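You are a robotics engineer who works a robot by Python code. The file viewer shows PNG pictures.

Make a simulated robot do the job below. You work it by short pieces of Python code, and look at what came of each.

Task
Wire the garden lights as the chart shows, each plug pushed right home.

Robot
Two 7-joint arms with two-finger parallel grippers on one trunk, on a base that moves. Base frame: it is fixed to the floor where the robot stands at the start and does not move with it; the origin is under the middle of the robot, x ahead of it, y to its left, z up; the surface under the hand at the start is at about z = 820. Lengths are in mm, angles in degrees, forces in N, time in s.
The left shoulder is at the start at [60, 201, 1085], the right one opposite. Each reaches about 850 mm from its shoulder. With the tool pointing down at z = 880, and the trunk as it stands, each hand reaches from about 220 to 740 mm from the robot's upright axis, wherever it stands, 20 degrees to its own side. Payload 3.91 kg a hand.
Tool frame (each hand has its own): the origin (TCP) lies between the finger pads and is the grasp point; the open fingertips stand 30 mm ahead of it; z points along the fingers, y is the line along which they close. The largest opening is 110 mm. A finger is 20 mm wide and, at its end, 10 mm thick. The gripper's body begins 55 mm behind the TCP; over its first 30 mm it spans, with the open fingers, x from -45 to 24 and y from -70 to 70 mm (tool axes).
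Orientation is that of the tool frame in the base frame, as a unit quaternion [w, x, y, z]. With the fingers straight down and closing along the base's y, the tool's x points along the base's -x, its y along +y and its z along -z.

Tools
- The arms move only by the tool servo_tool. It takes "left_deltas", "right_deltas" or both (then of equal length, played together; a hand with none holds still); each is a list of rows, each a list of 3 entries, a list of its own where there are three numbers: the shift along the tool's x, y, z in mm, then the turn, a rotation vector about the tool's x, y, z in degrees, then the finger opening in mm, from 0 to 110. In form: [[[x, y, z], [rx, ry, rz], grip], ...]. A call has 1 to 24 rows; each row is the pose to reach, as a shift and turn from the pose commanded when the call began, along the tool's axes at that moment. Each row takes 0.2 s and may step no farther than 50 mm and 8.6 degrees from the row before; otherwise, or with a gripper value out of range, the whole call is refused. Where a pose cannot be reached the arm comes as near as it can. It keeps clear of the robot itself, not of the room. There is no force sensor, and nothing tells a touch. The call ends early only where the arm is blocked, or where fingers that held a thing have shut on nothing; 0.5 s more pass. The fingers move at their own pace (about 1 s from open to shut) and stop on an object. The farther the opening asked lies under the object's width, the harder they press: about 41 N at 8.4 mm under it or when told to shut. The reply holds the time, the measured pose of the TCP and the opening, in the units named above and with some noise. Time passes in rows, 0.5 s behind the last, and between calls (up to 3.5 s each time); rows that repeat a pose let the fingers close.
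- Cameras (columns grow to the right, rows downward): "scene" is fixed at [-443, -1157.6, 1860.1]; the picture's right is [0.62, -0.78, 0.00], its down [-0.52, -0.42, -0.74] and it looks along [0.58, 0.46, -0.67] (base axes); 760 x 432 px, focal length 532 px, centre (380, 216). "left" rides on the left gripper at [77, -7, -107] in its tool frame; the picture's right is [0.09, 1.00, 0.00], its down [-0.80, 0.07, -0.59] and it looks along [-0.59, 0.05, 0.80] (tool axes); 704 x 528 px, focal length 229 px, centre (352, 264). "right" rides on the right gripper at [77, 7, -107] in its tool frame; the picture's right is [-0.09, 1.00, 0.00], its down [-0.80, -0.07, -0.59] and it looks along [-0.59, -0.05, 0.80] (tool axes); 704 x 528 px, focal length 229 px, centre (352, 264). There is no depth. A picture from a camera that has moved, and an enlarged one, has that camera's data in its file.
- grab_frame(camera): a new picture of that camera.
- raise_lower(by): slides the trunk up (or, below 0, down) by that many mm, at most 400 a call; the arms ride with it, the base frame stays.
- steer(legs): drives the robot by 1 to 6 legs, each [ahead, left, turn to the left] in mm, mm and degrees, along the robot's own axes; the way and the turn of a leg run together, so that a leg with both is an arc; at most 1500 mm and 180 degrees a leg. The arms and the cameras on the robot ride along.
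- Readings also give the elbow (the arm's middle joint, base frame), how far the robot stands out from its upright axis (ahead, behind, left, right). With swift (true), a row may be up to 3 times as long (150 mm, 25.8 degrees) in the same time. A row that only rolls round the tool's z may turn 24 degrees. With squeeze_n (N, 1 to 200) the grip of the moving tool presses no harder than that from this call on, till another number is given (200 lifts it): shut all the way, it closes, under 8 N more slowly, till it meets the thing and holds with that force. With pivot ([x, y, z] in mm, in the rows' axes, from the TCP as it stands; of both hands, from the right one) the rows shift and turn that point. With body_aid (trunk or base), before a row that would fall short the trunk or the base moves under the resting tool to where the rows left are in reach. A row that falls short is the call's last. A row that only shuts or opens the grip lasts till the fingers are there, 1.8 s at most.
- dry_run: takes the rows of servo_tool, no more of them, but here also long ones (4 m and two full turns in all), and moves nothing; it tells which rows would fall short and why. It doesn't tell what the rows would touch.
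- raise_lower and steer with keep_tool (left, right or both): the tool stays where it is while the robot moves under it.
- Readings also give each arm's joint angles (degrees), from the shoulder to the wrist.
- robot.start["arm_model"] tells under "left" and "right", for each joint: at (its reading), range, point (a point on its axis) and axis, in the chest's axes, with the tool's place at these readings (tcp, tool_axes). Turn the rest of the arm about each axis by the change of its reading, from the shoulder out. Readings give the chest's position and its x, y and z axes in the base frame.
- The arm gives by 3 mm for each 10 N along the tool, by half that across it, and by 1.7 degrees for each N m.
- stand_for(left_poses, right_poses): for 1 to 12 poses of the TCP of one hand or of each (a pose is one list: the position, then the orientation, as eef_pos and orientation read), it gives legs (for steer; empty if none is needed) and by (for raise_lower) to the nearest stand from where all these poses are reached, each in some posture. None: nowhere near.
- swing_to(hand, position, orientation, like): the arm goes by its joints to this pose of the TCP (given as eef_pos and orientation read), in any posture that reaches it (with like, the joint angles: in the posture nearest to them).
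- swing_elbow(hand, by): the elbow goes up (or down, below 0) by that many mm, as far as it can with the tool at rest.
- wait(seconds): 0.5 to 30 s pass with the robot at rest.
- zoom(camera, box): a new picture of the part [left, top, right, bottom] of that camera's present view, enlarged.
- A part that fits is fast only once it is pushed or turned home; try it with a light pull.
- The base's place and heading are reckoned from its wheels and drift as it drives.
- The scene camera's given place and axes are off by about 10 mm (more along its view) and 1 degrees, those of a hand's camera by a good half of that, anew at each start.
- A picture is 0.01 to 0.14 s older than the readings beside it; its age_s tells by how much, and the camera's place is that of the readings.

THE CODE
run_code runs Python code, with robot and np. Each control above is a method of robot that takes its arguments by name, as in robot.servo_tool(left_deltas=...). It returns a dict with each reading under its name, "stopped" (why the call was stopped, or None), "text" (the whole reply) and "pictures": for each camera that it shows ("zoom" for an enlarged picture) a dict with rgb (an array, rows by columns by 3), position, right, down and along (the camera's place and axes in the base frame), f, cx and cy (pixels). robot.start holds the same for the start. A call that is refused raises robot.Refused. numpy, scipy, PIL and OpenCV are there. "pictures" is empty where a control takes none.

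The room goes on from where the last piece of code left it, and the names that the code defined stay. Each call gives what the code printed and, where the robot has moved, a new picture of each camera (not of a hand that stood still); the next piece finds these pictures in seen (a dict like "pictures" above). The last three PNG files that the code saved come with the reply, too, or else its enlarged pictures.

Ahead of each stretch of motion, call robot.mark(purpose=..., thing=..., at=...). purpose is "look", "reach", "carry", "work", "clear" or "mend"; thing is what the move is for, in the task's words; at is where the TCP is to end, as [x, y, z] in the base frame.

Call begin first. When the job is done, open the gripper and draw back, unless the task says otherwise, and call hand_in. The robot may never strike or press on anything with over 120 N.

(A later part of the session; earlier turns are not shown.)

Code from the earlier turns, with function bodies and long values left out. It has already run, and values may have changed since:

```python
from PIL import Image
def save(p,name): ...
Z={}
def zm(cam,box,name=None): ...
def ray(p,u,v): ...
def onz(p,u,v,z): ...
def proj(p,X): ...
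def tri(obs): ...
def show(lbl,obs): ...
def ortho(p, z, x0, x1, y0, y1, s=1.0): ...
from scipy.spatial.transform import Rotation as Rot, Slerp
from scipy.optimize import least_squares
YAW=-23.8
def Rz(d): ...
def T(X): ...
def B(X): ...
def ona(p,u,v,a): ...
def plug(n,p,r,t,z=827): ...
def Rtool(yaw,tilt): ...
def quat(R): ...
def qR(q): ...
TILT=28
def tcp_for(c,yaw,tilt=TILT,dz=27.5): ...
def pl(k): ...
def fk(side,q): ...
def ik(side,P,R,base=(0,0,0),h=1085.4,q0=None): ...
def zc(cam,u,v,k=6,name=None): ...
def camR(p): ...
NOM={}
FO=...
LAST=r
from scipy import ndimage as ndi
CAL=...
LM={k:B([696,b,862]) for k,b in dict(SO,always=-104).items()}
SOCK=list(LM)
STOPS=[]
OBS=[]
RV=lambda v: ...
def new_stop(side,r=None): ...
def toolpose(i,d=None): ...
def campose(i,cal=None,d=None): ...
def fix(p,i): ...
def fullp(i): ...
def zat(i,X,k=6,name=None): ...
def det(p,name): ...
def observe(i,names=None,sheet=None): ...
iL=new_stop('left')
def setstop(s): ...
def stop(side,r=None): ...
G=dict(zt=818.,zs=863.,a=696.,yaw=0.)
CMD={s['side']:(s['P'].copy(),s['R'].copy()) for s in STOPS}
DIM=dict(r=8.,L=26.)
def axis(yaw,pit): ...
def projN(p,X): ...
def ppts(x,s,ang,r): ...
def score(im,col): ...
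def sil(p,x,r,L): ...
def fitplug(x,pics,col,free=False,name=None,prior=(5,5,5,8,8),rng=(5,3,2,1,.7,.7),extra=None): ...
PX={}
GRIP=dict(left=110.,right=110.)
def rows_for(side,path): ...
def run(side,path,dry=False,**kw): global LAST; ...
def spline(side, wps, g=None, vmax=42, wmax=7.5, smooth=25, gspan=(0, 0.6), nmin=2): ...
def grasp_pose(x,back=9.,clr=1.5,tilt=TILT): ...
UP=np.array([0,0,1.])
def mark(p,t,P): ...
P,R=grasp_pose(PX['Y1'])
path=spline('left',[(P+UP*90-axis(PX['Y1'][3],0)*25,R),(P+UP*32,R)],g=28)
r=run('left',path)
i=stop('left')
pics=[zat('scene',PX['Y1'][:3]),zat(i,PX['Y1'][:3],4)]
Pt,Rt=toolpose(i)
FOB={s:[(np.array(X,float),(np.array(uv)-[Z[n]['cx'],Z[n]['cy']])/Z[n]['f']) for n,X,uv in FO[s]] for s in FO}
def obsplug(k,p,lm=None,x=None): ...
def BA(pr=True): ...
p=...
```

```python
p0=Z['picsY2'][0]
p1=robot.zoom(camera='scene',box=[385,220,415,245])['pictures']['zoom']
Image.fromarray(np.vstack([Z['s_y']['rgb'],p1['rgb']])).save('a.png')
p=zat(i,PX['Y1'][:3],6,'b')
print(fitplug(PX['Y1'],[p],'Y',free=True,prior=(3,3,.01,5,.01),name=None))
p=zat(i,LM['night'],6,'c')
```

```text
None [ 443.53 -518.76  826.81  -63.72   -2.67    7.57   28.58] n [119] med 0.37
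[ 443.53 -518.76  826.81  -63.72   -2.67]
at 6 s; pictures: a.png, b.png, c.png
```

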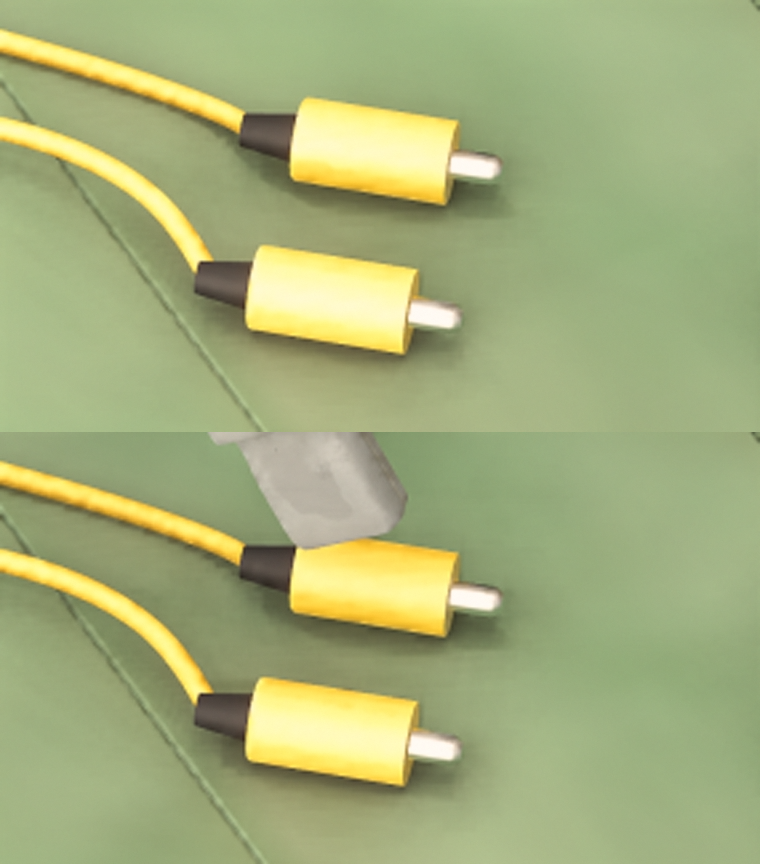

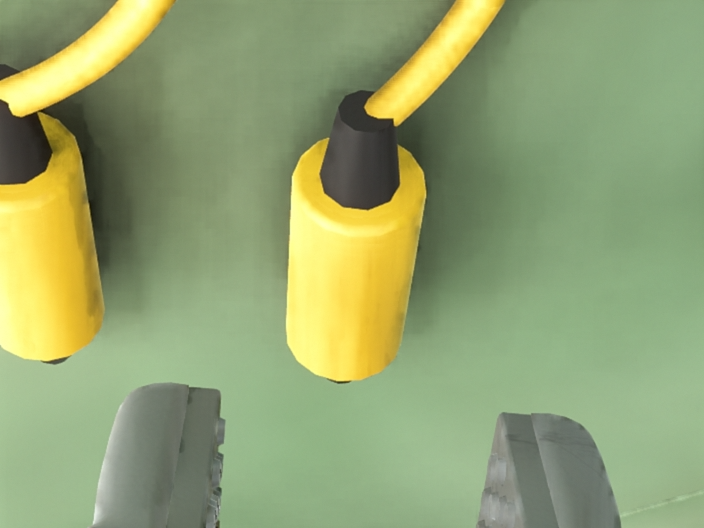

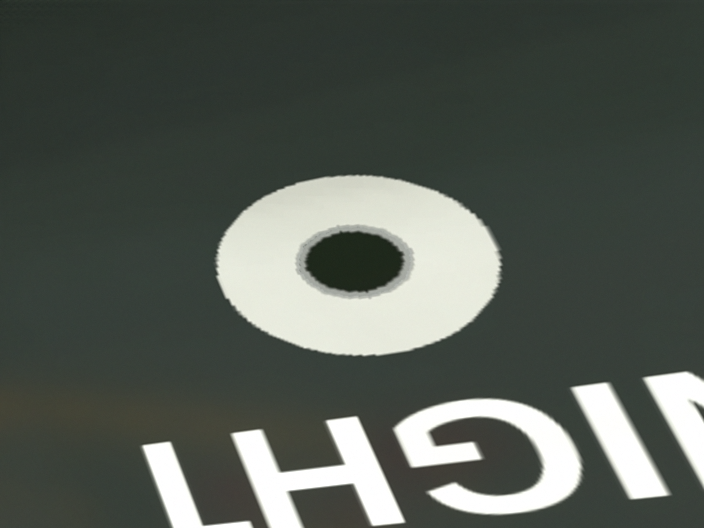

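```python
DIM.update(r=7.55,L=28.)
OBS[:]=[o for o in OBS if o[1] not in ('Y1','Y2')]
for k in ['Y1','Y2']:
    PX[k][3:]=[-64.3,0]
    for p in Z['pics'+k]: obsplug(k,p)
BA()
for k in ['Y2','Y1']: PX[k]=fitplug(PX[k],[fix(p,p['stop']) for p in Z['pics'+k]],'Y',prior=(5,5,5,8,.05))
def rebase(i):
    s=STOPS[i]['side'];P,R=toolpose(i);d=P-CMD[s][0];print('rebase',T(d))
    for st in STOPS:
        if st['side']==s and st.get('cmd'): st['cmd']=(st['cmd'][0]+d,st['cmd'][1])
    CMD[s]=(P.copy(),CMD[s][1])
rebase(i)
P,R=grasp_pose(PX['Y1'],back=9.5,clr=1.3)
path=spline('left',[(P,R)],vmax=16)+[(P,R,0)]
mark('reach','yellow plug',P)
r=run('left',path)
i=stop('left');observe(i,['night','sin'])
pics=[zat('scene',PX['Y1'][:3]),zat(i,PX['Y1'][:3],4)]
obsplug('Y2',zat(i,PX['Y2'][:3],4));BA()
x=fitplug(PX['Y1'],pics,'Y',name='b',prior=(3,3,1,3,2))
```

```text
None [ 443.19 -518.85  826.75  -64.32    0.02    7.55   28.  ] n [109] med 0.55
None [ 440.06 -517.83  832.04  -64.29    0.      7.55   28.  ] n [119] med 0.71
None [ 443.23 -518.09  827.29  -63.66   -1.75    7.55   28.  ] n [119] med 0.47
None [ 408.43 -535.68  826.55  -64.3     0.02    7.55   28.  ] n [88] med 0.27
None [ 404.83 -534.2   833.76  -64.28    0.01    7.55   28.  ] n [118] med 0.53
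None [ 408.95 -536.08  826.29  -63.7    -0.06    7.55   28.  ] n [118] med 0.35
{'left': array([ 1.34, -3.32,  7.6 ,  0.04,  0.19, -0.1 ]), 'right': array([  4.97,   4.47, -10.36,   0.5 ,   0.12,   0.67]), 'scene': array([-9.5 , -2.15, 10.87, -0.39, -0.18,  0.21])}
{'zt': 819.19, 'zs': 864.41, 'a': 693.5, 'yaw': -0.11} last d [-0.4  -0.27 -0.57  0.03 -0.02 -0.02]
rms 0.74 [(('scene', 'Y2'), 2.4), ((0, 'Y2'), 2.3), (('scene', 'Y1'), 1.5)]
None [ 409.02 -535.81  826.42  -63.64   -0.      7.55   28.  ] n [96, 105, 118] med 0.5
None [ 443.67 -518.63  826.67  -63.8    -0.      7.55   28.  ] n [124, 119, 119] med 0.71
rebase [-0.15  1.67  1.65]
t 7.7 T [ 603.65 -286.24  850.8 ] err [-0.28 -0.24 -0.88] rot err [-0.05 -0.06  0.09] w 13.6 q [-12.4, 62.8, 2.8, 81.6, -28.7, 17.3, -4.6] chest [-109.9, -259.9, 1085.3]
stop 3 left cam-derived [ 437.42 -504.41  850.67] read [436.8, -505.5, 850.8] dR [ 0.15 -0.01 -0.29]
3 night d 0.6 r 9.61 e 0.05 | 
None [ 409.3  -536.56  825.63  -63.7     0.02    7.55   28.  ] n [113] med 0.32
{'left': array([ 1.33, -3.33,  7.59,  0.03,  0.19, -0.09]), 'right': array([  4.94,   4.47, -10.38,   0.5 ,   0.14,   0.67]), 'scene': array([-9.55, -2.17, 10.97, -0.39, -0.18,  0.21])}
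{'zt': 819.04, 'zs': 864.21, 'a': 693.54, 'yaw': -0.11} last d [-0.02 -0.18  0.2   0.02 -0.03 -0.01]
rms 0.72 [(('scene', 'Y2'), 2.4), ((0, 'Y2'), 2.3), (('scene', 'Y1'), 1.5)]
b [ 443.86 -518.74  826.22  -63.72   -0.42    7.55   28.  ] n [44, 90] med 0.58
at 8 s; pictures: scene, left, b.png
```

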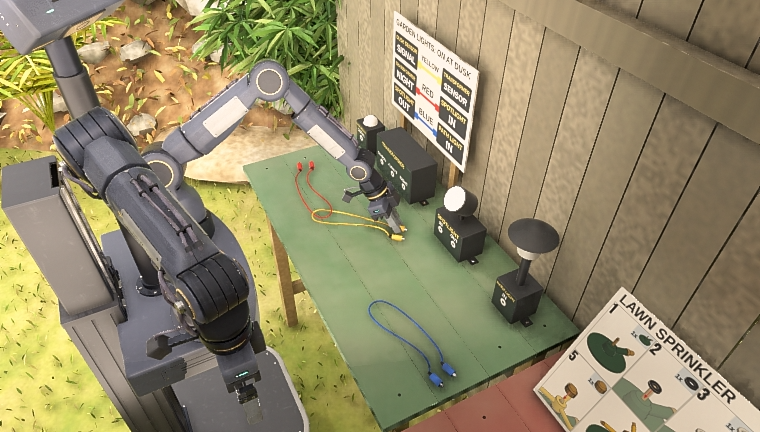

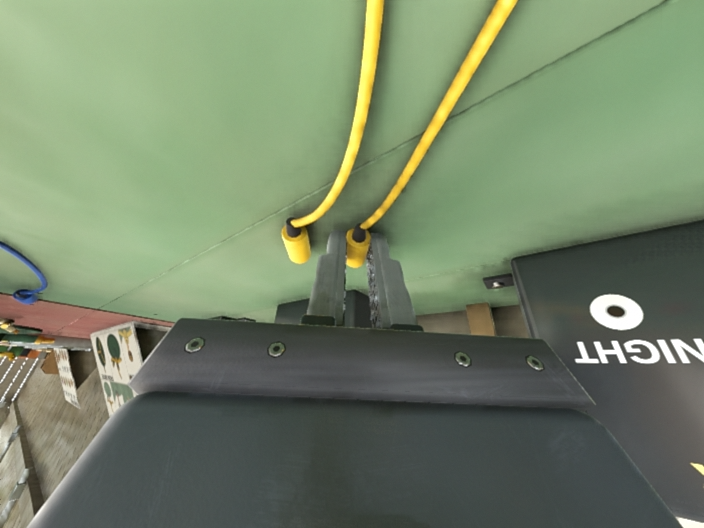

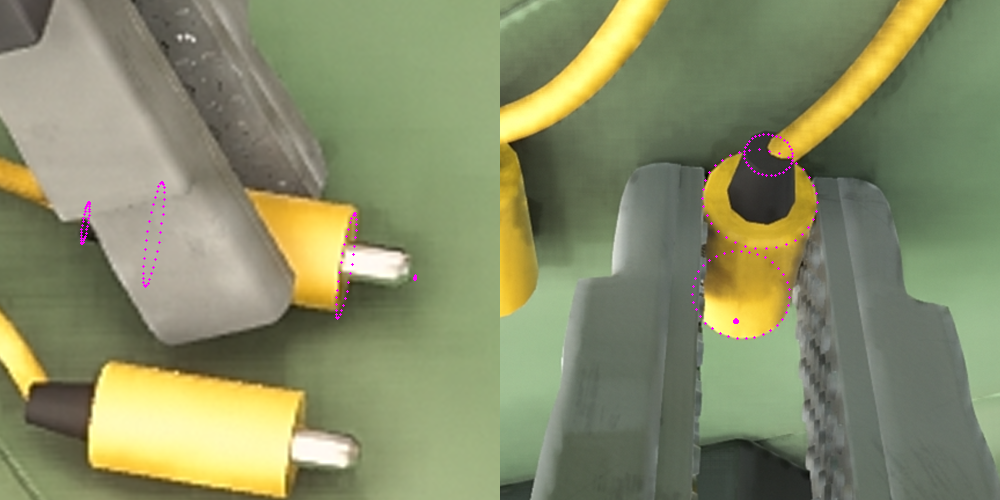

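```python
HELD={}
def sethold(i,x):
    P,R=toolpose(i);s=STOPS[i]['side'];HELD[s]=(R.T@(x[:3]-P),R.T@axis(x[3],x[4]));print('held',HELD[s],'tilt',np.degrees(np.arcsin(HELD[s][1][2])).round(2))
def heldx(i):
    P,R=toolpose(i);c,a=HELD[STOPS[i]['side']];a=R@a
    return np.r_[P+R@c,np.degrees(np.arctan2(a[1],a[0])),np.degrees(np.arcsin(a[2]))]
def NA(): return axis(YAW+G['yaw'],0)
def sockpose(side,n,gap):
    # gap: barrel's front face to the box face
    c,a=HELD[side];R=Rtool(YAW+G['yaw'],np.degrees(np.arcsin(a[2])))
    return LM[n]-NA()*(14+gap)-R@c,R
x[4]=0;sethold(i,x)
P,R=sockpose('left','sensor',15)
P0,R0=CMD['left']
def mid(R0,R1,t): return Slerp([0,1],Rot.from_matrix([R0,R1]))(t).as_matrix()
path=spline('left',[(P0+UP*45,R0),(B([605,-170,925]),mid(R0,R,.6)),(P-NA()*35+UP*5,R),(P,R)],smooth=15,vmax=38)
mark('carry','yellow plug',sockpose('left','sensor',0)[0])
r=run('left',path)
i=stop('left');observe(i,sheet='a');BA()
x=heldx(i)
pics=[zat('scene',x[:3]),zat(i,x[:3],5,'c')]
x=fitplug(x,pics,'Y',name='b',prior=(2,2,2,2,2))
print('held-pred',T(heldx(i)[:3]-LM['sensor']),'fit',T(x[:3]-LM['sensor']))
```

```text
held (array([-1.82,  0.05, 28.96]), array([-0.88,  0.  ,  0.47])) tilt 28.0
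t 10.7 T [649.18 -31.4  889.2 ] err [-0.69  2.41  0.25] rot err [-0.    0.21 -0.1 ] w 13.5 q [-1.6, 51.8, -11.8, 81.2, -20.6, 18.8, 9.1] chest [-109.4, -259.6, 1085.3]
stop 4 left cam-derived [ 580.04 -290.53  887.72] read [581.3, -290.7, 889.2] dR [-0.04 -0.03 -0.06]
4 signal d 2.2 r 9.70 e 0.05 | 4 night d 1.7 r 9.75 e 0.05 | 4 always d 0.9 r 9.74 e 0.05 | 4 w5 d 1.9 r 3.53 e 0.18 | 
{'left': array([ 1.17, -3.37,  7.69,  0.02,  0.22, -0.09]), 'right': array([  4.91,   4.41, -10.38,   0.49,   0.15,   0.66]), 'scene': array([-9.25, -1.87, 10.28, -0.39, -0.19,  0.23])}
{'zt': 819.25, 'zs': 864.52, 'a': 692.91, 'yaw': -0.09} last d [ 1.06 -0.79 -0.62 -0.    0.02  0.01]
rms 0.7 [(('scene', 'Y2'), 2.7), ((0, 'Y2'), 2.1), (('scene', 'Y1'), 1.7)]
b [ 595.69 -297.7   863.34  -24.13   -0.11    7.55   28.  ] n [62, 87] med 0.42
held-pred [-28.37   2.14  -1.48] fit [-28.17   2.04  -1.21]
at 11 s; pictures: scene, left, a.png, c.png, b.png
```

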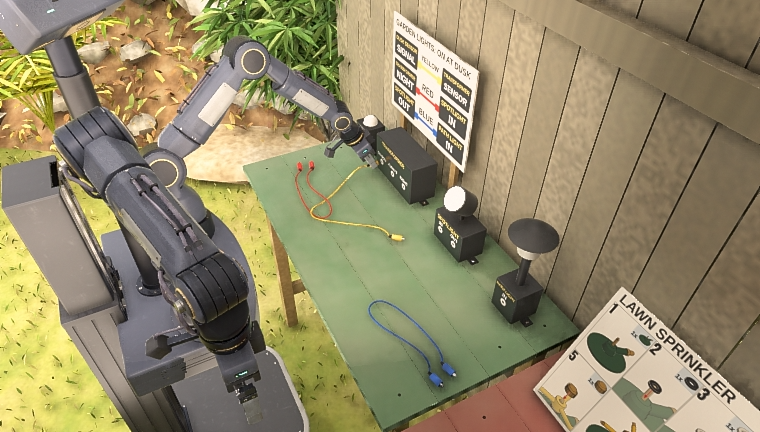

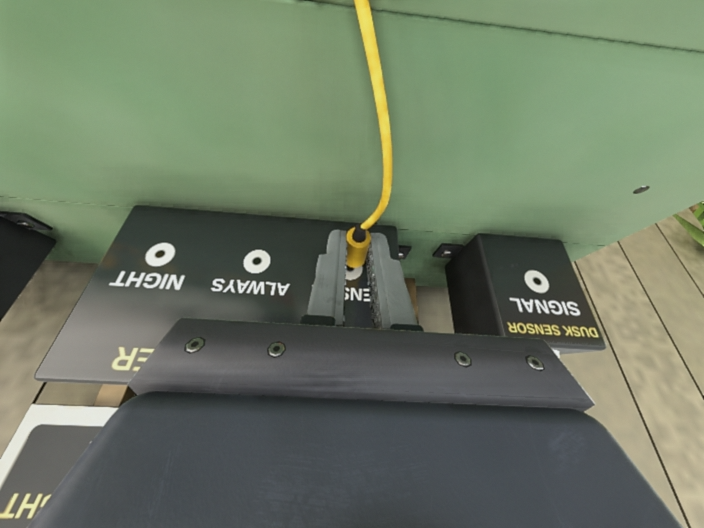

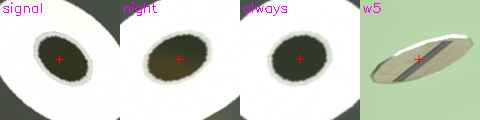

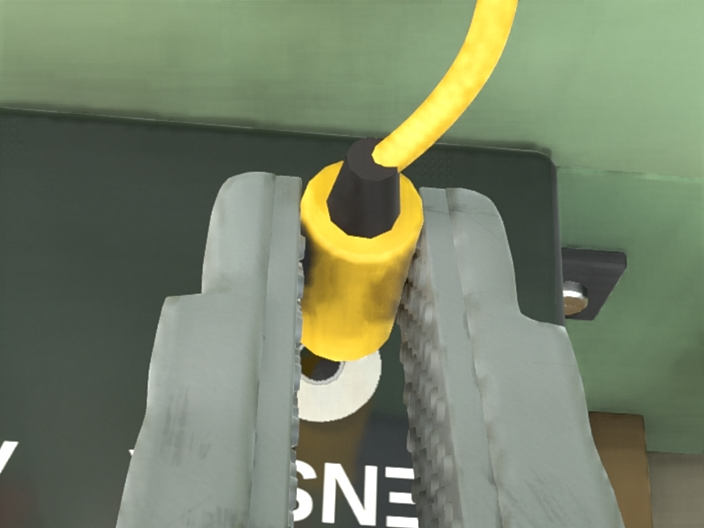

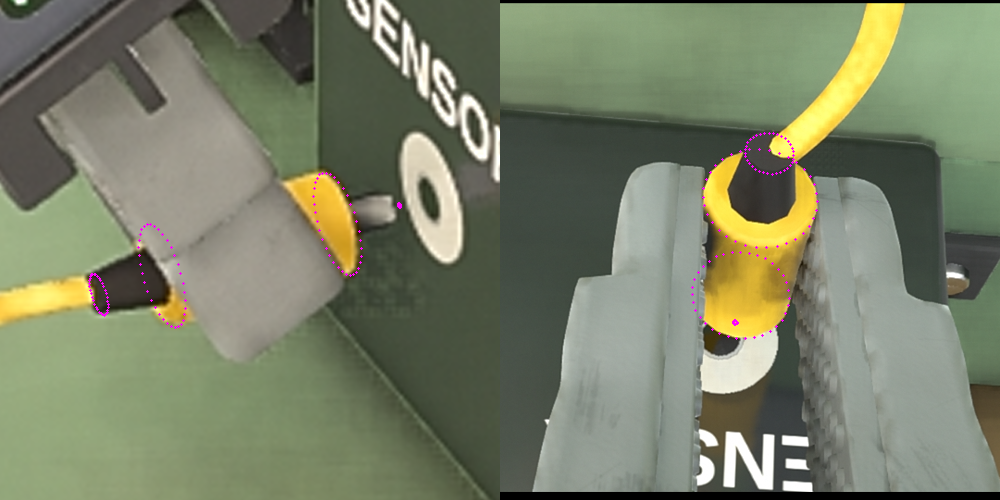

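```python
def measure(side,n,col,name='b',contact=False,k=5):
    i=stop(side)
    if contact: STOPS[i]['cmd']=None
    observe(i,SOCK);BA(False)
    x0=heldx(i);pics=[zat('scene',x0[:3]),zat(i,x0[:3],k)]
    ang=np.linspace(0,2*np.pi,30);ex=np.array([LM[n]+B([0,r*np.cos(a),r*np.sin(a)]) for r in(3.3,9.6) for a in ang])
    x=fitplug(x0,pics,col,name=name,prior=(1,1,1,1,1),extra=ex)
    print('by hand pose',T(x0[:3]-LM[n])+[14,0,0],'fit',T(x[:3]-LM[n])+[14,0,0],'tip',T(x[:3]+axis(*x[3:])*23.5-LM[n]),'actual-cmd',T(toolpose(i)[0]-CMD[side][0]))
    return i,x
P0,R0=CMD['left']
mark('work','yellow plug',sockpose('left','sensor',0)[0])
r=run('left',[(P0+B([3,-2.0,1.3]),R0,0)])
i,x=measure('left','sensor','Y')
```

```text
t 11.2 T [651.93 -35.65 888.7 ] err [-0.94  0.16 -1.55] rot err [-0.13  0.3  -0.13] w 13.5 q [-1.9, 52.2, -11.7, 80.4, -20.5, 19.4, 9.3] chest [-109.4, -259.7, 1085.3]
stop 5 left cam-derived [ 582.75 -296.16  887.76] read [582.1, -295.7, 888.7] dR [-0.   -0.16 -0.02]
5 signal d 1.1 r 9.59 e 0.05 | 5 night d 1.8 r 9.62 e 0.06 | 5 always d 1.5 r 9.65 e 0.05 | 
b [ 596.59 -301.73  864.4   -24.09   -0.42    7.55   28.  ] n [63, 88] med 0.44
by hand pose [-10.94  -0.81  -0.7 ] fit [-11.05  -0.96  -0.26] tip [-1.55 -1.08 -0.43] actual-cmd [-0.24  0.68 -1.53]
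at 11 s; pictures: scene, left, b.png
```

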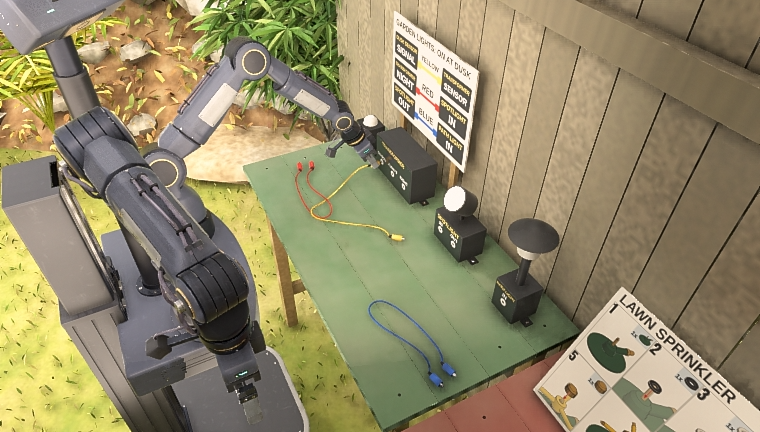

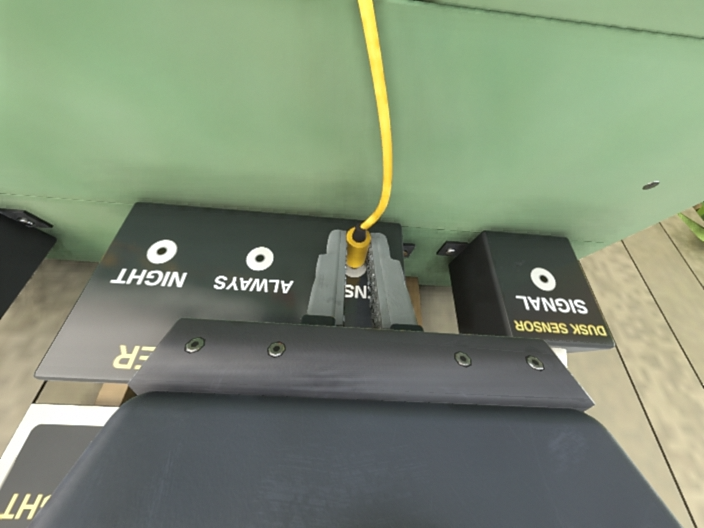

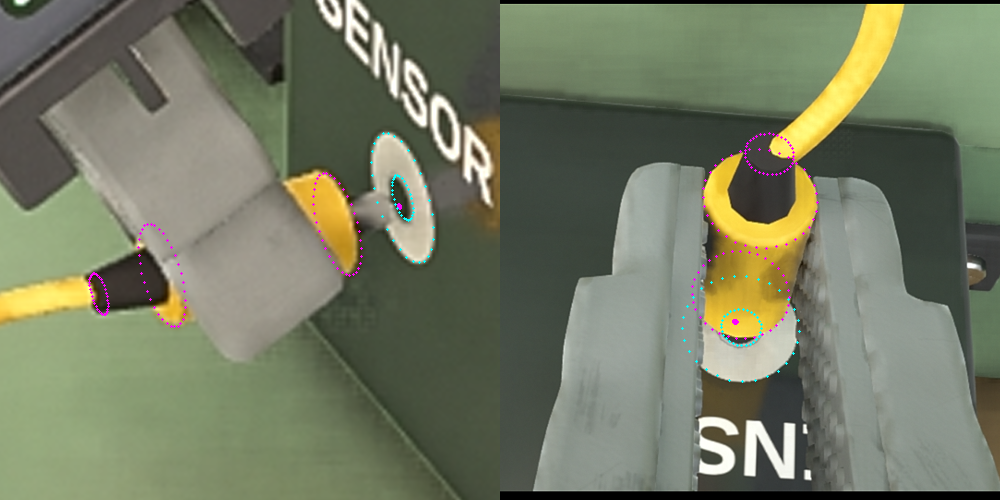

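```python
P0,R0=CMD['left']
path=[(P0+B(d),R0,0) for d in ([2,.8,.4],[6,.8,.4],[11,.8,.4],[14.5,.8,-.3])]
HOME=P0+B([11,.8,.4])
r=run('left',path)
i,x=measure('left','sensor','Y',contact=True)
```

```text
t 12.4 T [662.34 -34.23 889.  ] err [-5.03  0.78 -0.95] rot err [-0.1   0.79 -0.21] w 13.5 q [-1.0, 53.7, -10.5, 76.6, -20.1, 22.3, 8.2] chest [-111.8, -259.0, 1085.6]
stop 6 left cam-derived [ 593.08 -298.43  888.98] read [592.2, -298.6, 889.0] dR [-0.02  0.04 -0.09]
6 signal d 0.8 r 9.52 e 0.05 | 6 night d 0.6 r 9.56 e 0.05 | 6 always d 0.6 r 9.60 e 0.05 | 
b [ 606.15 -305.04  864.87  -24.24   -0.7     7.55   28.  ] n [38, 88] med 0.52
by hand pose [-0.89 -0.07 -0.15] fit [-0.92 -0.22  0.31] tip [ 8.57 -0.4   0.03] actual-cmd [-4.49  0.76 -0.62]
at 12 s; pictures: scene, left, b.png
```

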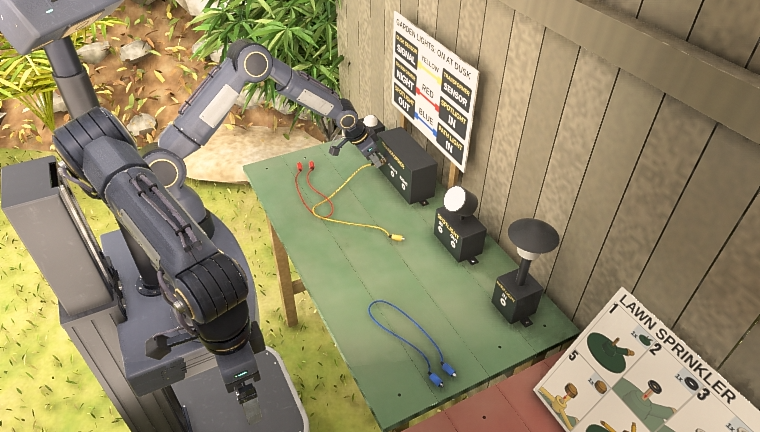

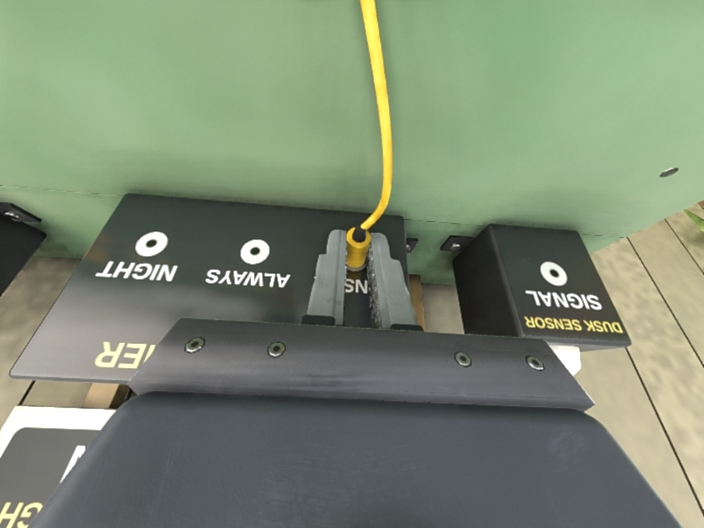

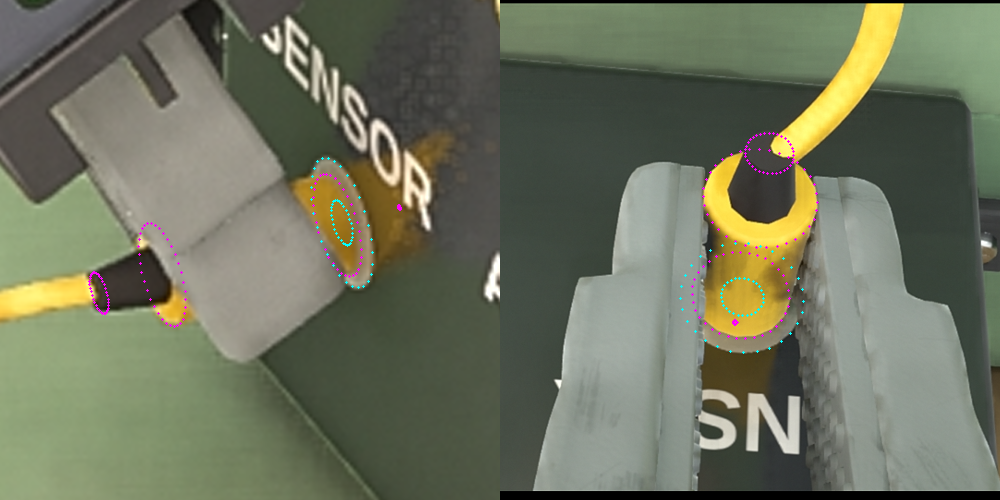

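```python
P0,R0=CMD['left']
r=run('left',[(P0+B([2.2,0,-.3]),R0,0),(P0+B([4.5,0,-.6]),R0,0)])
i,x=measure('left','sensor','Y',contact=True)
```

```text
t 13.1 T [664.29 -34.68 889.5 ] err [-7.58  0.33  0.15] rot err [0.05 0.93 0.06] w 13.5 q [-0.9, 54.1, -10.4, 75.8, -20.0, 23.0, 8.2] chest [-111.6, -259.1, 1085.7]
stop 7 left cam-derived [ 594.21 -299.33  888.99] read [593.8, -299.8, 889.5] dR [ 0.03  0.13 -0.22]
7 signal d 0.2 r 9.54 e 0.05 | 7 night d 0.3 r 9.55 e 0.06 | 7 always d 0.2 r 9.59 e 0.05 | 
b [ 607.34 -305.69  864.87  -24.14   -0.92    7.55   28.  ] n [39, 87] med 0.53
by hand pose [ 0.47 -0.19 -0.13] fit [ 0.42 -0.36  0.34] tip [ 9.92 -0.5  -0.04] actual-cmd [-7.53  0.58  0.02]
at 13 s; pictures: scene, b.png
```

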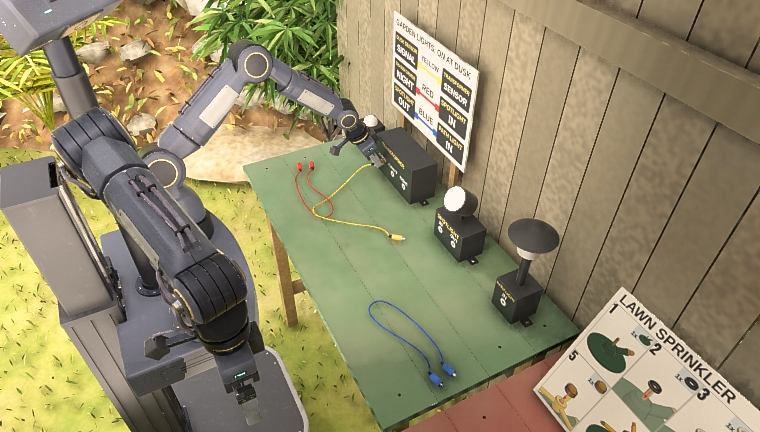

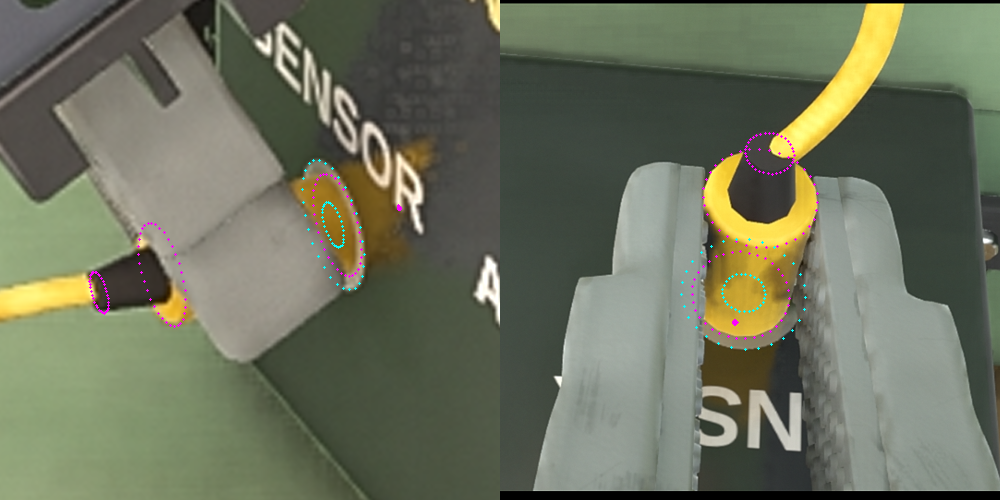

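```python
print(LAST['text'])
P0,R0=CMD['left']
r=run('left',[(P0+B([-5,0,.8]),R0,0),(P0+B([-9,0,1.3]),R0,0)])
i,x=measure('left','sensor','Y',contact=True);print(r['robot x, y, heading'],r['chest axes'])
```

```text
clock: 13.1
left_eef_pos: [593.8, -299.8, 889.5]
left_orientation: [0.229, 0.201, 0.951, -0.048]
left_gripper_width: 13.5
left_joint angles: [-0.9, 54.1, -10.4, 75.8, -20.0, 23.0, 8.2]
left_elbow: [298.1, -147.6, 1273.6]
right_eef_pos: [-245.6, -728.9, 1151.3]
right_orientation: [0.0, 0.203, 0.979, 0.001]
right_gripper_width: 110.1
right_joint angles: [57.8, -25.8, -16.8, 106.0, -12.8, 79.5, -74.0]
right_elbow: [-203.9, -421.8, 1411.8]
left joints allow a turn about the tool's z of: [210.0, -220.0]
trunk travel left (down, up): [-529.0, 61.0]
robot x, y, heading: [-112.3, -262.2, -23.5]
stands out: [686.0, 287.0, 323.0, 554.0]
chest position: [-111.6, -259.1, 1085.7]
chest axes: [[0.917, -0.3989, 0.0007], [0.3989, 0.917, 0.0004], [-0.0008, -0.0001, 1.0]]
t 13.8 T [664.02 -34.58 889.1 ] err [ 1.16  0.43 -1.55] rot err [-0.13  0.3  -0.13] w 13.5 q [-1.1, 53.4, -10.8, 77.3, -20.2, 21.3, 8.4] chest [-109.5, -259.9, 1084.5]
stop 8 left cam-derived [ 593.19 -298.41  889.96] read [593.6, -299.6, 889.1] dR [ 0.07 -0.03 -0.19]
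8 signal d 0.7 r 9.54 e 0.05 | 8 night d 0.4 r 9.62 e 0.05 | 8 always d 0.3 r 9.64 e 0.05 | 
b [ 607.4  -305.62  864.76  -24.43    0.4     7.55   28.  ] n [38, 85] med 0.6
by hand pose [ 0.46 -0.12 -0.33] fit [ 0.53 -0.3   0.15] tip [10.03 -0.56  0.31] actual-cmd [ 1.08  0.75 -1.57]
[-111.9, -262.4, -23.6] [[0.9167, -0.3997, -0.0017], [0.3997, 0.9167, 0.0002], [0.0015, -0.0009, 1.0]]
at 14 s; pictures: scene, b.png
```

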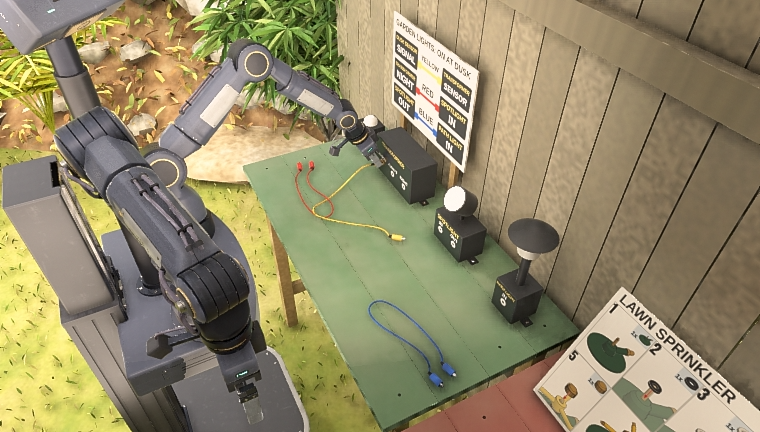

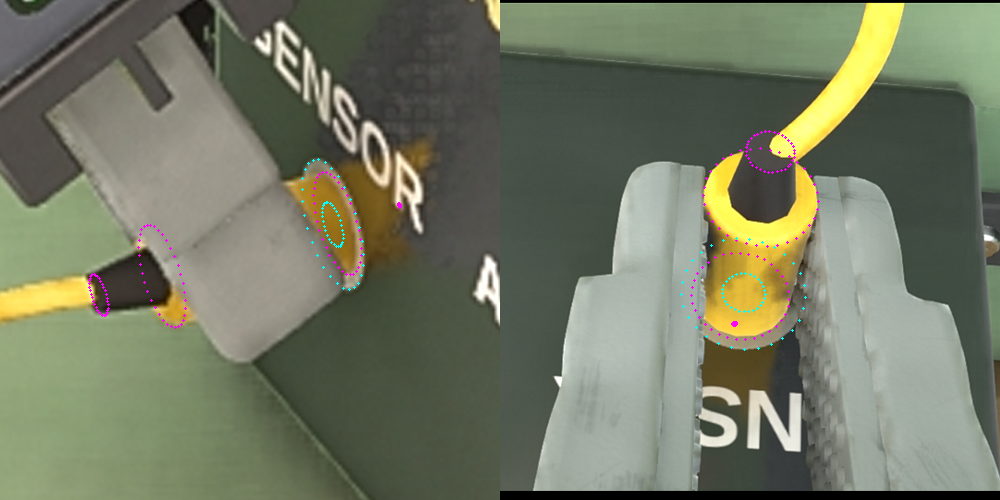

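```python
zm('scene',[280,140,420,250],'a')
for k in ['R1','R2','Y2']:
    x=PX[k].copy();x[2]=G['zt']+7.5;x[4]=0
    p=zat('scene',x[:3]);Z['sc'+k]=p
    PX[k]=fitplug(x,[p],k[0],prior=(5,5,.02,8,.02),name='b' if k=='R1' else None)
x=fitplug(PX['R1'],[Z['scR1'],fix(Z['picsR1'][1],0)],'R',prior=(5,5,5,8,.02))
print(T(PX['R1'][:3]),T(PX['R2'][:3]))
BASE=(-112.3,-262.4,-23.5)
q=LAST['left_joint angles']
for k in ['R1','R2']:
    print(ik('left',*grasp_pose(PX[k]),BASE,q0=q))
```

```text
b [ 498.81 -115.05  826.8    51.51   -0.      7.55   28.  ] n [117] med 0.21
None [468.43 -90.77 826.8   51.58  -0.     7.55  28.  ] n [118] med 0.14
None [ 409.21 -534.55  826.8   -70.28    0.      7.55   28.  ] n [108] med 0.79
None [ 498.76 -115.05  826.55   51.35   -0.      7.55   28.  ] n [117, 118] med 0.33
[502.82  96.02 826.8 ] [465.22 105.98 826.8 ]
(array([-26.15,  64.04, -56.63,  98.94,   6.32,  20.29,  66.04]), np.float64(0.011236688405908279), array([ 242.94, -277.83, 1270.65]), np.float64(422.821732142389))
(array([-27.04,  61.95, -58.23, 106.77,  10.24,  14.47,  60.36]), np.float64(0.011367703412643315), array([ 237.32, -272.96, 1281.53]), np.float64(388.25132581087166))
at 14 s; pictures: a.png, b.png
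```

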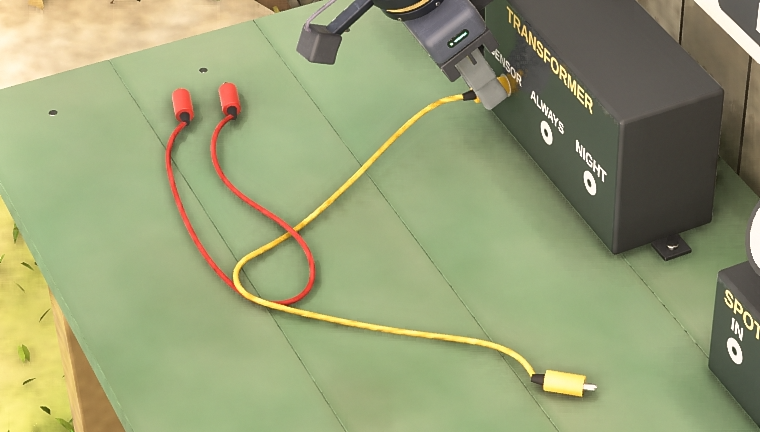

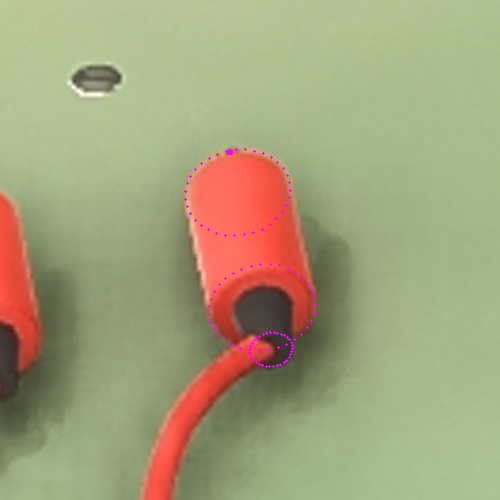

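```python
def release(side,thing):
    P0,R0=CMD[side];mark('clear',thing,P0)
    return run(side,[(P0,R0,28)])
def hover_measure(side,k,name='b',use_scene=True):
    i=stop(side);observe(i,[n for n in LM if n in SOCK or (n[0]=='w' and np.linalg.norm(LM[n]-STOPS[i]['P'])<250)])
    p=zat(i,PX[k][:3],4);lm=k+'_%d'%i
    obsplug(k,p,lm)
    if use_scene: obsplug(k,Z['sc'+k],lm)
    BA();x=PX[k].copy();x[2]=G['zt']+7.5
    PX[k]=fitplug(x,[fix(p,i)],k[0],name=name,prior=(5,5,.1,8,.05))
    e=toolpose(i)[0]-CMD[side][0];print('actual-cmd',T(e));return i,e
release('left','yellow plug')
P0,R0=CMD['left'];P,R=grasp_pose(PX['R1'],back=9.5,clr=1.3)
path=spline('left',[(P0-R0[:,2]*50,R0),(P+UP*70,R),(P+UP*20,R)],smooth=15);print(len(path))
mark('reach','red plug',P)
r=run('left',path)
i,e=hover_measure('left','R1')
p=zat('scene',LM['sensor'],6,'c')
x=fitplug(np.r_[LM['sensor']-NA()*14,YAW,0],[p],'Y',prior=(1,1,.02,1,.1));print(T(x[:3]-LM['sensor']))
```

```text
t 14.6 T [661.59 -33.03 889.7 ] err [-1.27  1.98 -0.95] rot err [-0.42 -0.1   0.38] w 28.4 q [-1.3, 53.1, -11.1, 77.9, -20.1, 20.6, 8.9] chest [-110.4, -260.1, 1086.2]
15
t 18.0 T [498.98  82.15 869.5 ] err [-0.09  0.4  -2.28] rot err [-0.01 -0.02  0.03] w 28.4 q [-26.3, 59.4, -54.5, 99.8, -4.1, 22.0, 73.9] chest [-110.7, -260.2, 1085.8]
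stop 9 left cam-derived [ 490.21 -126.56  869.15] read [489.7, -126.2, 869.5] dR [-0.   -0.07 -0.06]
9 signal d 0.4 r 9.52 e 0.05 | 9 w4 d 0.4 r 2.33 e 0.25 | 9 w5 d 0.2 r 3.50 e 0.14 | 9 w6 d 0.5 r 3.76 e 0.13 | 
None [ 500.11 -113.29  825.02   51.62    0.02    7.55   28.  ] n [119] med 0.38
None [ 498.78 -115.07  826.83   51.51   -0.01    7.55   28.  ] n [117] med 0.21
{'left': array([ 1.04, -3.57,  7.52, -0.02,  0.3 , -0.15]), 'right': array([  4.85,   4.39, -10.38,   0.5 ,   0.16,   0.63]), 'scene': array([-8.03, -1.89,  9.14, -0.37, -0.18,  0.28])}
{'zt': 819.41, 'zs': 864.54, 'a': 692.23, 'yaw': -0.04} last d [-0.15  0.05  0.21 -0.05 -0.01  0.06]
rms 0.64 [(('scene', 'Y2'), 2.9), ((0, 'Y2'), 1.9), (('scene', 'Y1'), 1.8)]
b [ 499.93 -113.31  825.23   51.8     0.      7.55   28.  ] n [119] med 0.38
actual-cmd [ 0.06  0.32 -2.24]
None [ 607.03 -304.87  864.58  -23.77    0.      7.55   28.  ] n [94] med 1.19
[-14.04   0.23   0.  ]
at 18 s; pictures: scene, left, b.png, c.png
```

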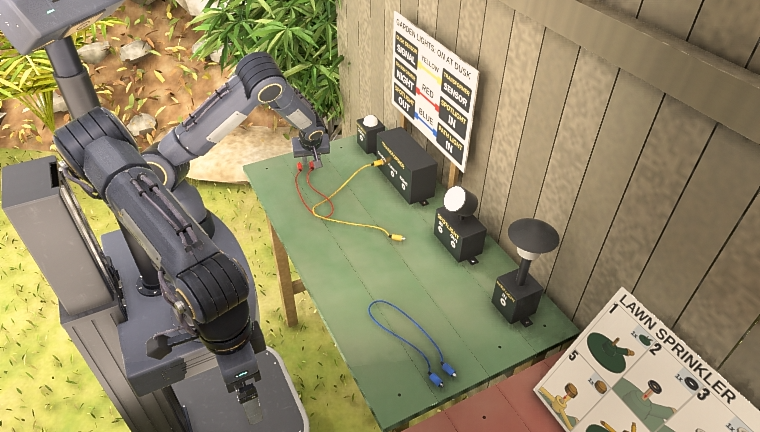

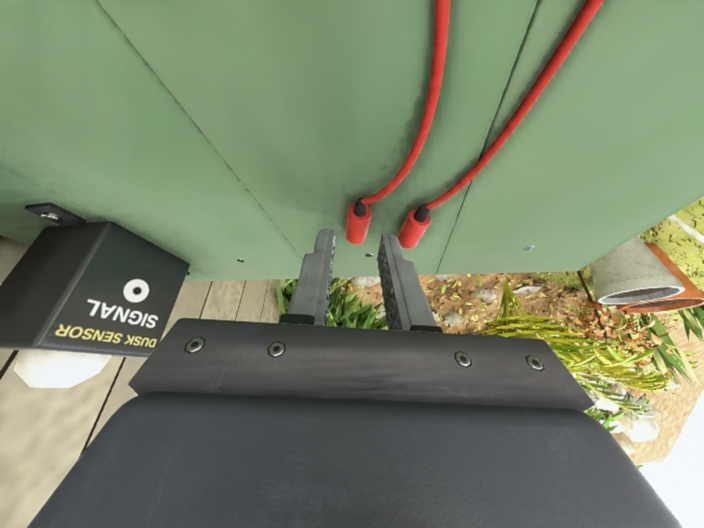

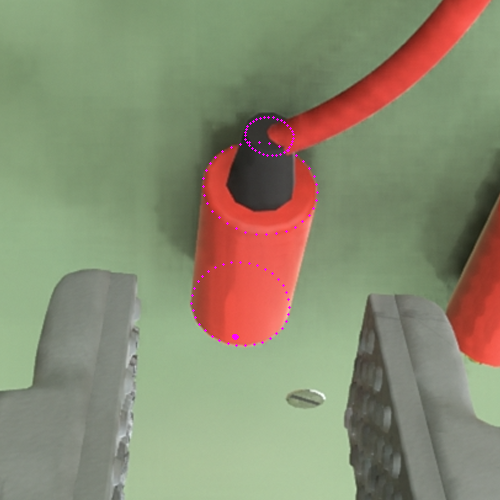

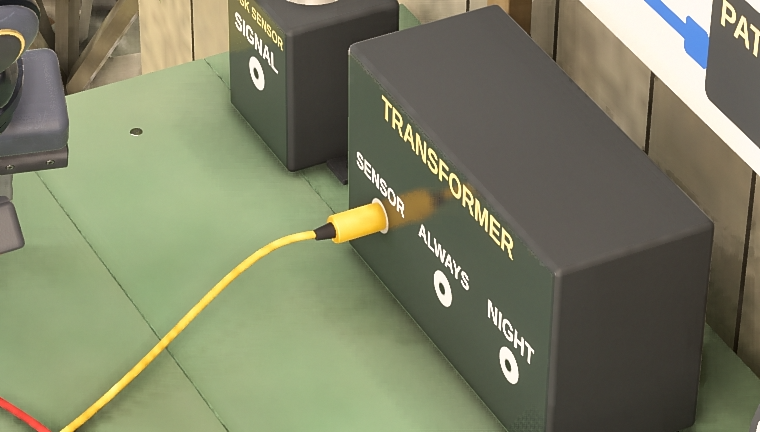

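```python
def toz(x,i):
    c=campose(i)[0];x=x.copy();x[:3]=c+(x[:3]-c)*(G['zt']+7.5-c[2])/(x[2]-c[2]);return x
def grip(side,k,i,e,thing):
    PX[k]=toz(PX[k],i);print(PX[k],LM.get(k+'_%d'%i))
    P,R=grasp_pose(PX[k],back=9.5,clr=1.4);mark('reach',thing,P);P=P-e
    r=run(side,spline(side,[(P,R)],vmax=16)+[(P,R,0)])
    i=stop(side);observe(i,SOCK);BA(False)
    p=zat(i,PX[k][:3],4)
    x=fitplug(PX[k],[p],k[0],name='b',prior=(3,3,1,3,.5));x=toz(x,i);x[4]=0;print(x)
    sethold(i,x);return i,x
i,x=grip('left','R1',i,e,'red plug')
```

```text
[ 498.62 -115.26  826.91   51.8     0.  ] [ 498.66 -115.19  826.89]
t 19.5 T [498.78  81.62 852.1 ] err [-0.23  0.47 -2.14] rot err [-0.03  0.03  0.17] w 13.4 q [-25.1, 61.9, -53.6, 99.2, -3.2, 20.6, 74.8] chest [-110.7, -260.2, 1085.8]
stop 10 left cam-derived [ 489.6  -126.    852.42] read [489.3, -126.6, 852.1] dR [ 0.01  0.08 -0.02]
10 signal d 0.7 r 9.53 e 0.05 | 
b [ 499.35 -113.68  826.35   51.62    0.      7.55   28.  ] n [90] med 0.29
[ 498.81 -114.5   826.92   51.62    0.  ]
held (array([-1.66,  0.01, 29.76]), array([-0.88, -0.01,  0.47])) tilt 27.93
at 20 s; pictures: scene, left, b.png
```

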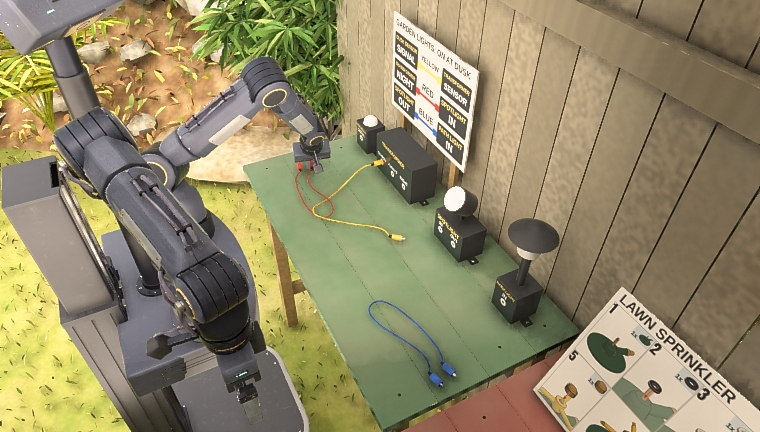

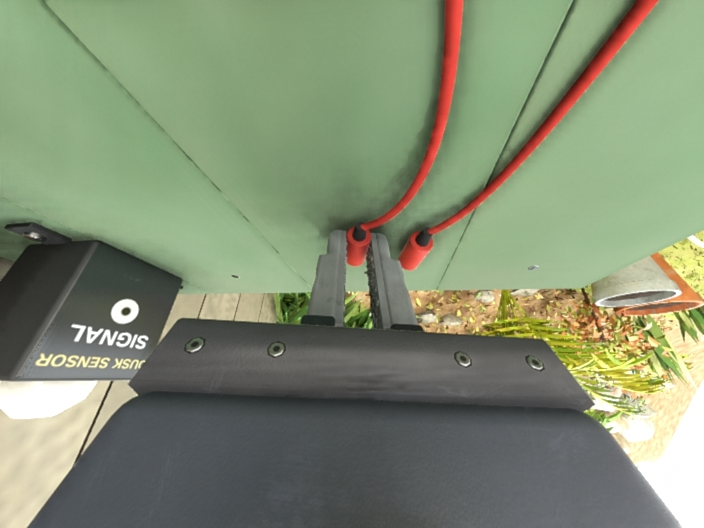

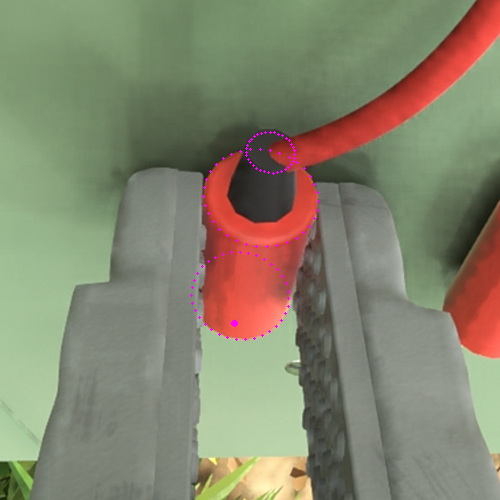

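```python
P,R=sockpose('left','night',13)
P0,R0=CMD['left']
path=spline('left',[(P0+UP*50,R0),(B([545,-10,985]),mid(R0,R,.4)),(B([605,-145,945]),mid(R0,R,.9)),(P-NA()*25+UP*3,R),(P+UP*1.2,R)],smooth=14,vmax=38)
mark('carry','red plug',sockpose('left','night',0)[0])
r=run('left',path)
i,x=measure('left','night','R')
zm('scene',[280,140,420,250],'a');
```

```text
t 23.0 T [ 650.14 -171.85  891.7 ] err [0.28 2.68 0.41] rot err [-0.04 -0.23  0.26] w 13.4 q [-22.4, 59.2, -21.0, 79.5, -18.9, 20.1, 26.4] chest [-110.6, -260.5, 1085.8]
stop 11 left cam-derived [ 525.8  -419.8   890.11] read [525.5, -419.6, 891.7] dR [-0.    0.16 -0.19]
11 sin d 1.2 r 9.56 e 0.06 | 11 always d 0.4 r 9.56 e 0.05 | 
b [ 538.55 -426.06  865.88  -23.29   -0.14    7.55   28.  ] n [61, 83] med 0.58
by hand pose [-12.99   2.15   0.87] fit [-13.64   2.04   1.33] tip [-4.14  2.25  1.27] actual-cmd [-0.01  2.14 -0.39]
at 23 s; pictures: scene, left, b.png, a.png
```

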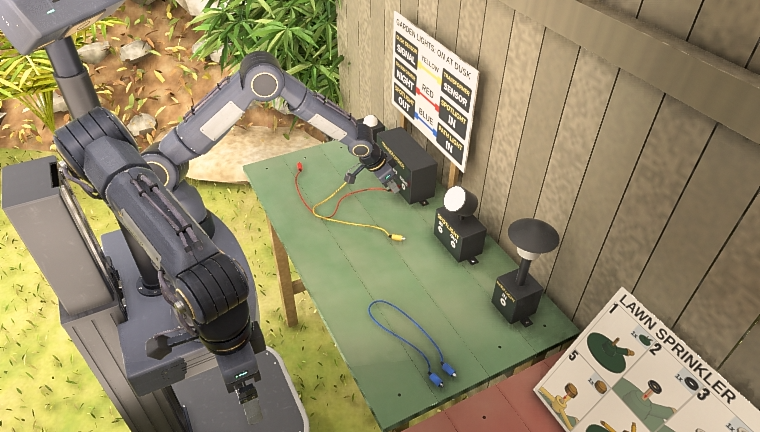

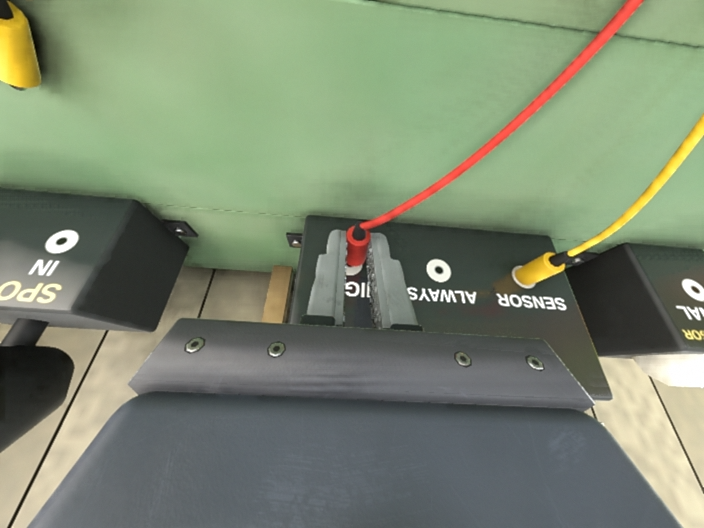

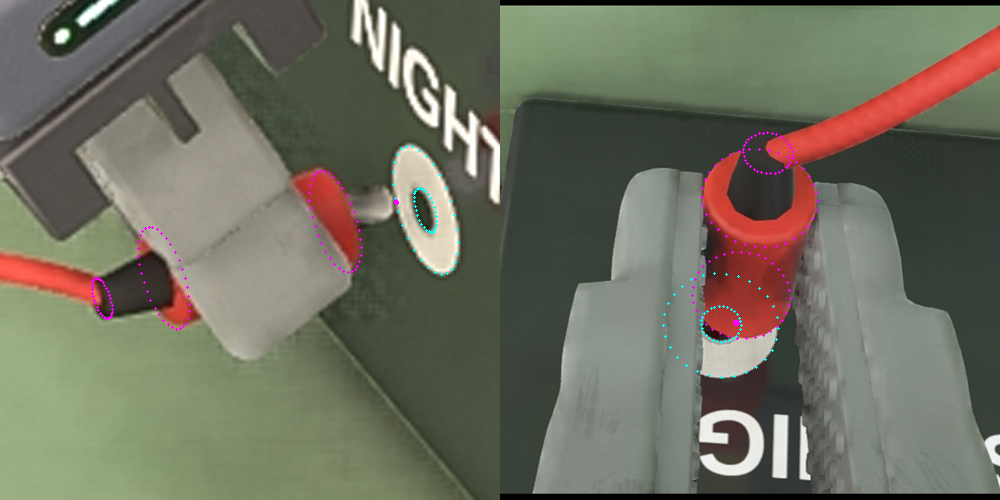

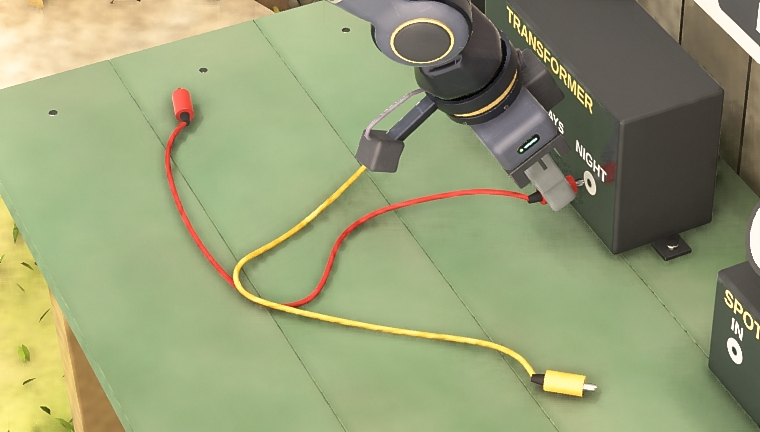

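```python
def push(side,n,thing,gap,db,dz,over=8.):
    P0,R0=CMD[side];mark('work',thing,sockpose(side,n,0)[0])
    ds=[[max(gap-12,.5),db,dz],[gap-9.5,db,dz],[gap-5,db,dz],[gap,db,dz],[gap+over*.55,db,dz-.7],[gap+over,db,dz-1.3]]
    return run(side,[(P0+B(d),R0,0) for d in ds])
def pull(side,n,thing,d=9.):
    P0,R0=CMD[side];mark('work',thing,sockpose(side,n,0)[0])
    return run(side,[(P0+B([-d*.55,0,.8]),R0,0),(P0+B([-d,0,1.3]),R0,0)])
r=push('left','night','red plug',13.7,-1.9,-.7)
i,x=measure('left','night','R',contact=True)
```

```text
t 24.5 T [ 664.64 -173.76  890.6 ] err [-6.92  2.67  1.31] rot err [0.14 0.66 0.24] w 13.4 q [-20.8, 61.5, -19.4, 74.0, -18.4, 24.1, 25.1] chest [-113.3, -260.0, 1085.2]
stop 12 left cam-derived [ 537.62 -428.19  890.25] read [538.0, -427.2, 890.6] dR [0.   0.03 0.02]
12 sin d 1.3 r 9.59 e 0.06 | 12 always d 0.9 r 9.57 e 0.05 | 
b [ 550.29 -433.74  864.79  -23.14   -1.25    7.55   28.  ] n [55, 81] med 0.5
by hand pose [ 1.13 -0.2  -0.45] fit [ 0.17 -0.32  0.17] tip [ 9.66 -0.04 -0.35] actual-cmd [-7.19  1.64  0.59]
at 25 s; pictures: scene, left, b.png
```

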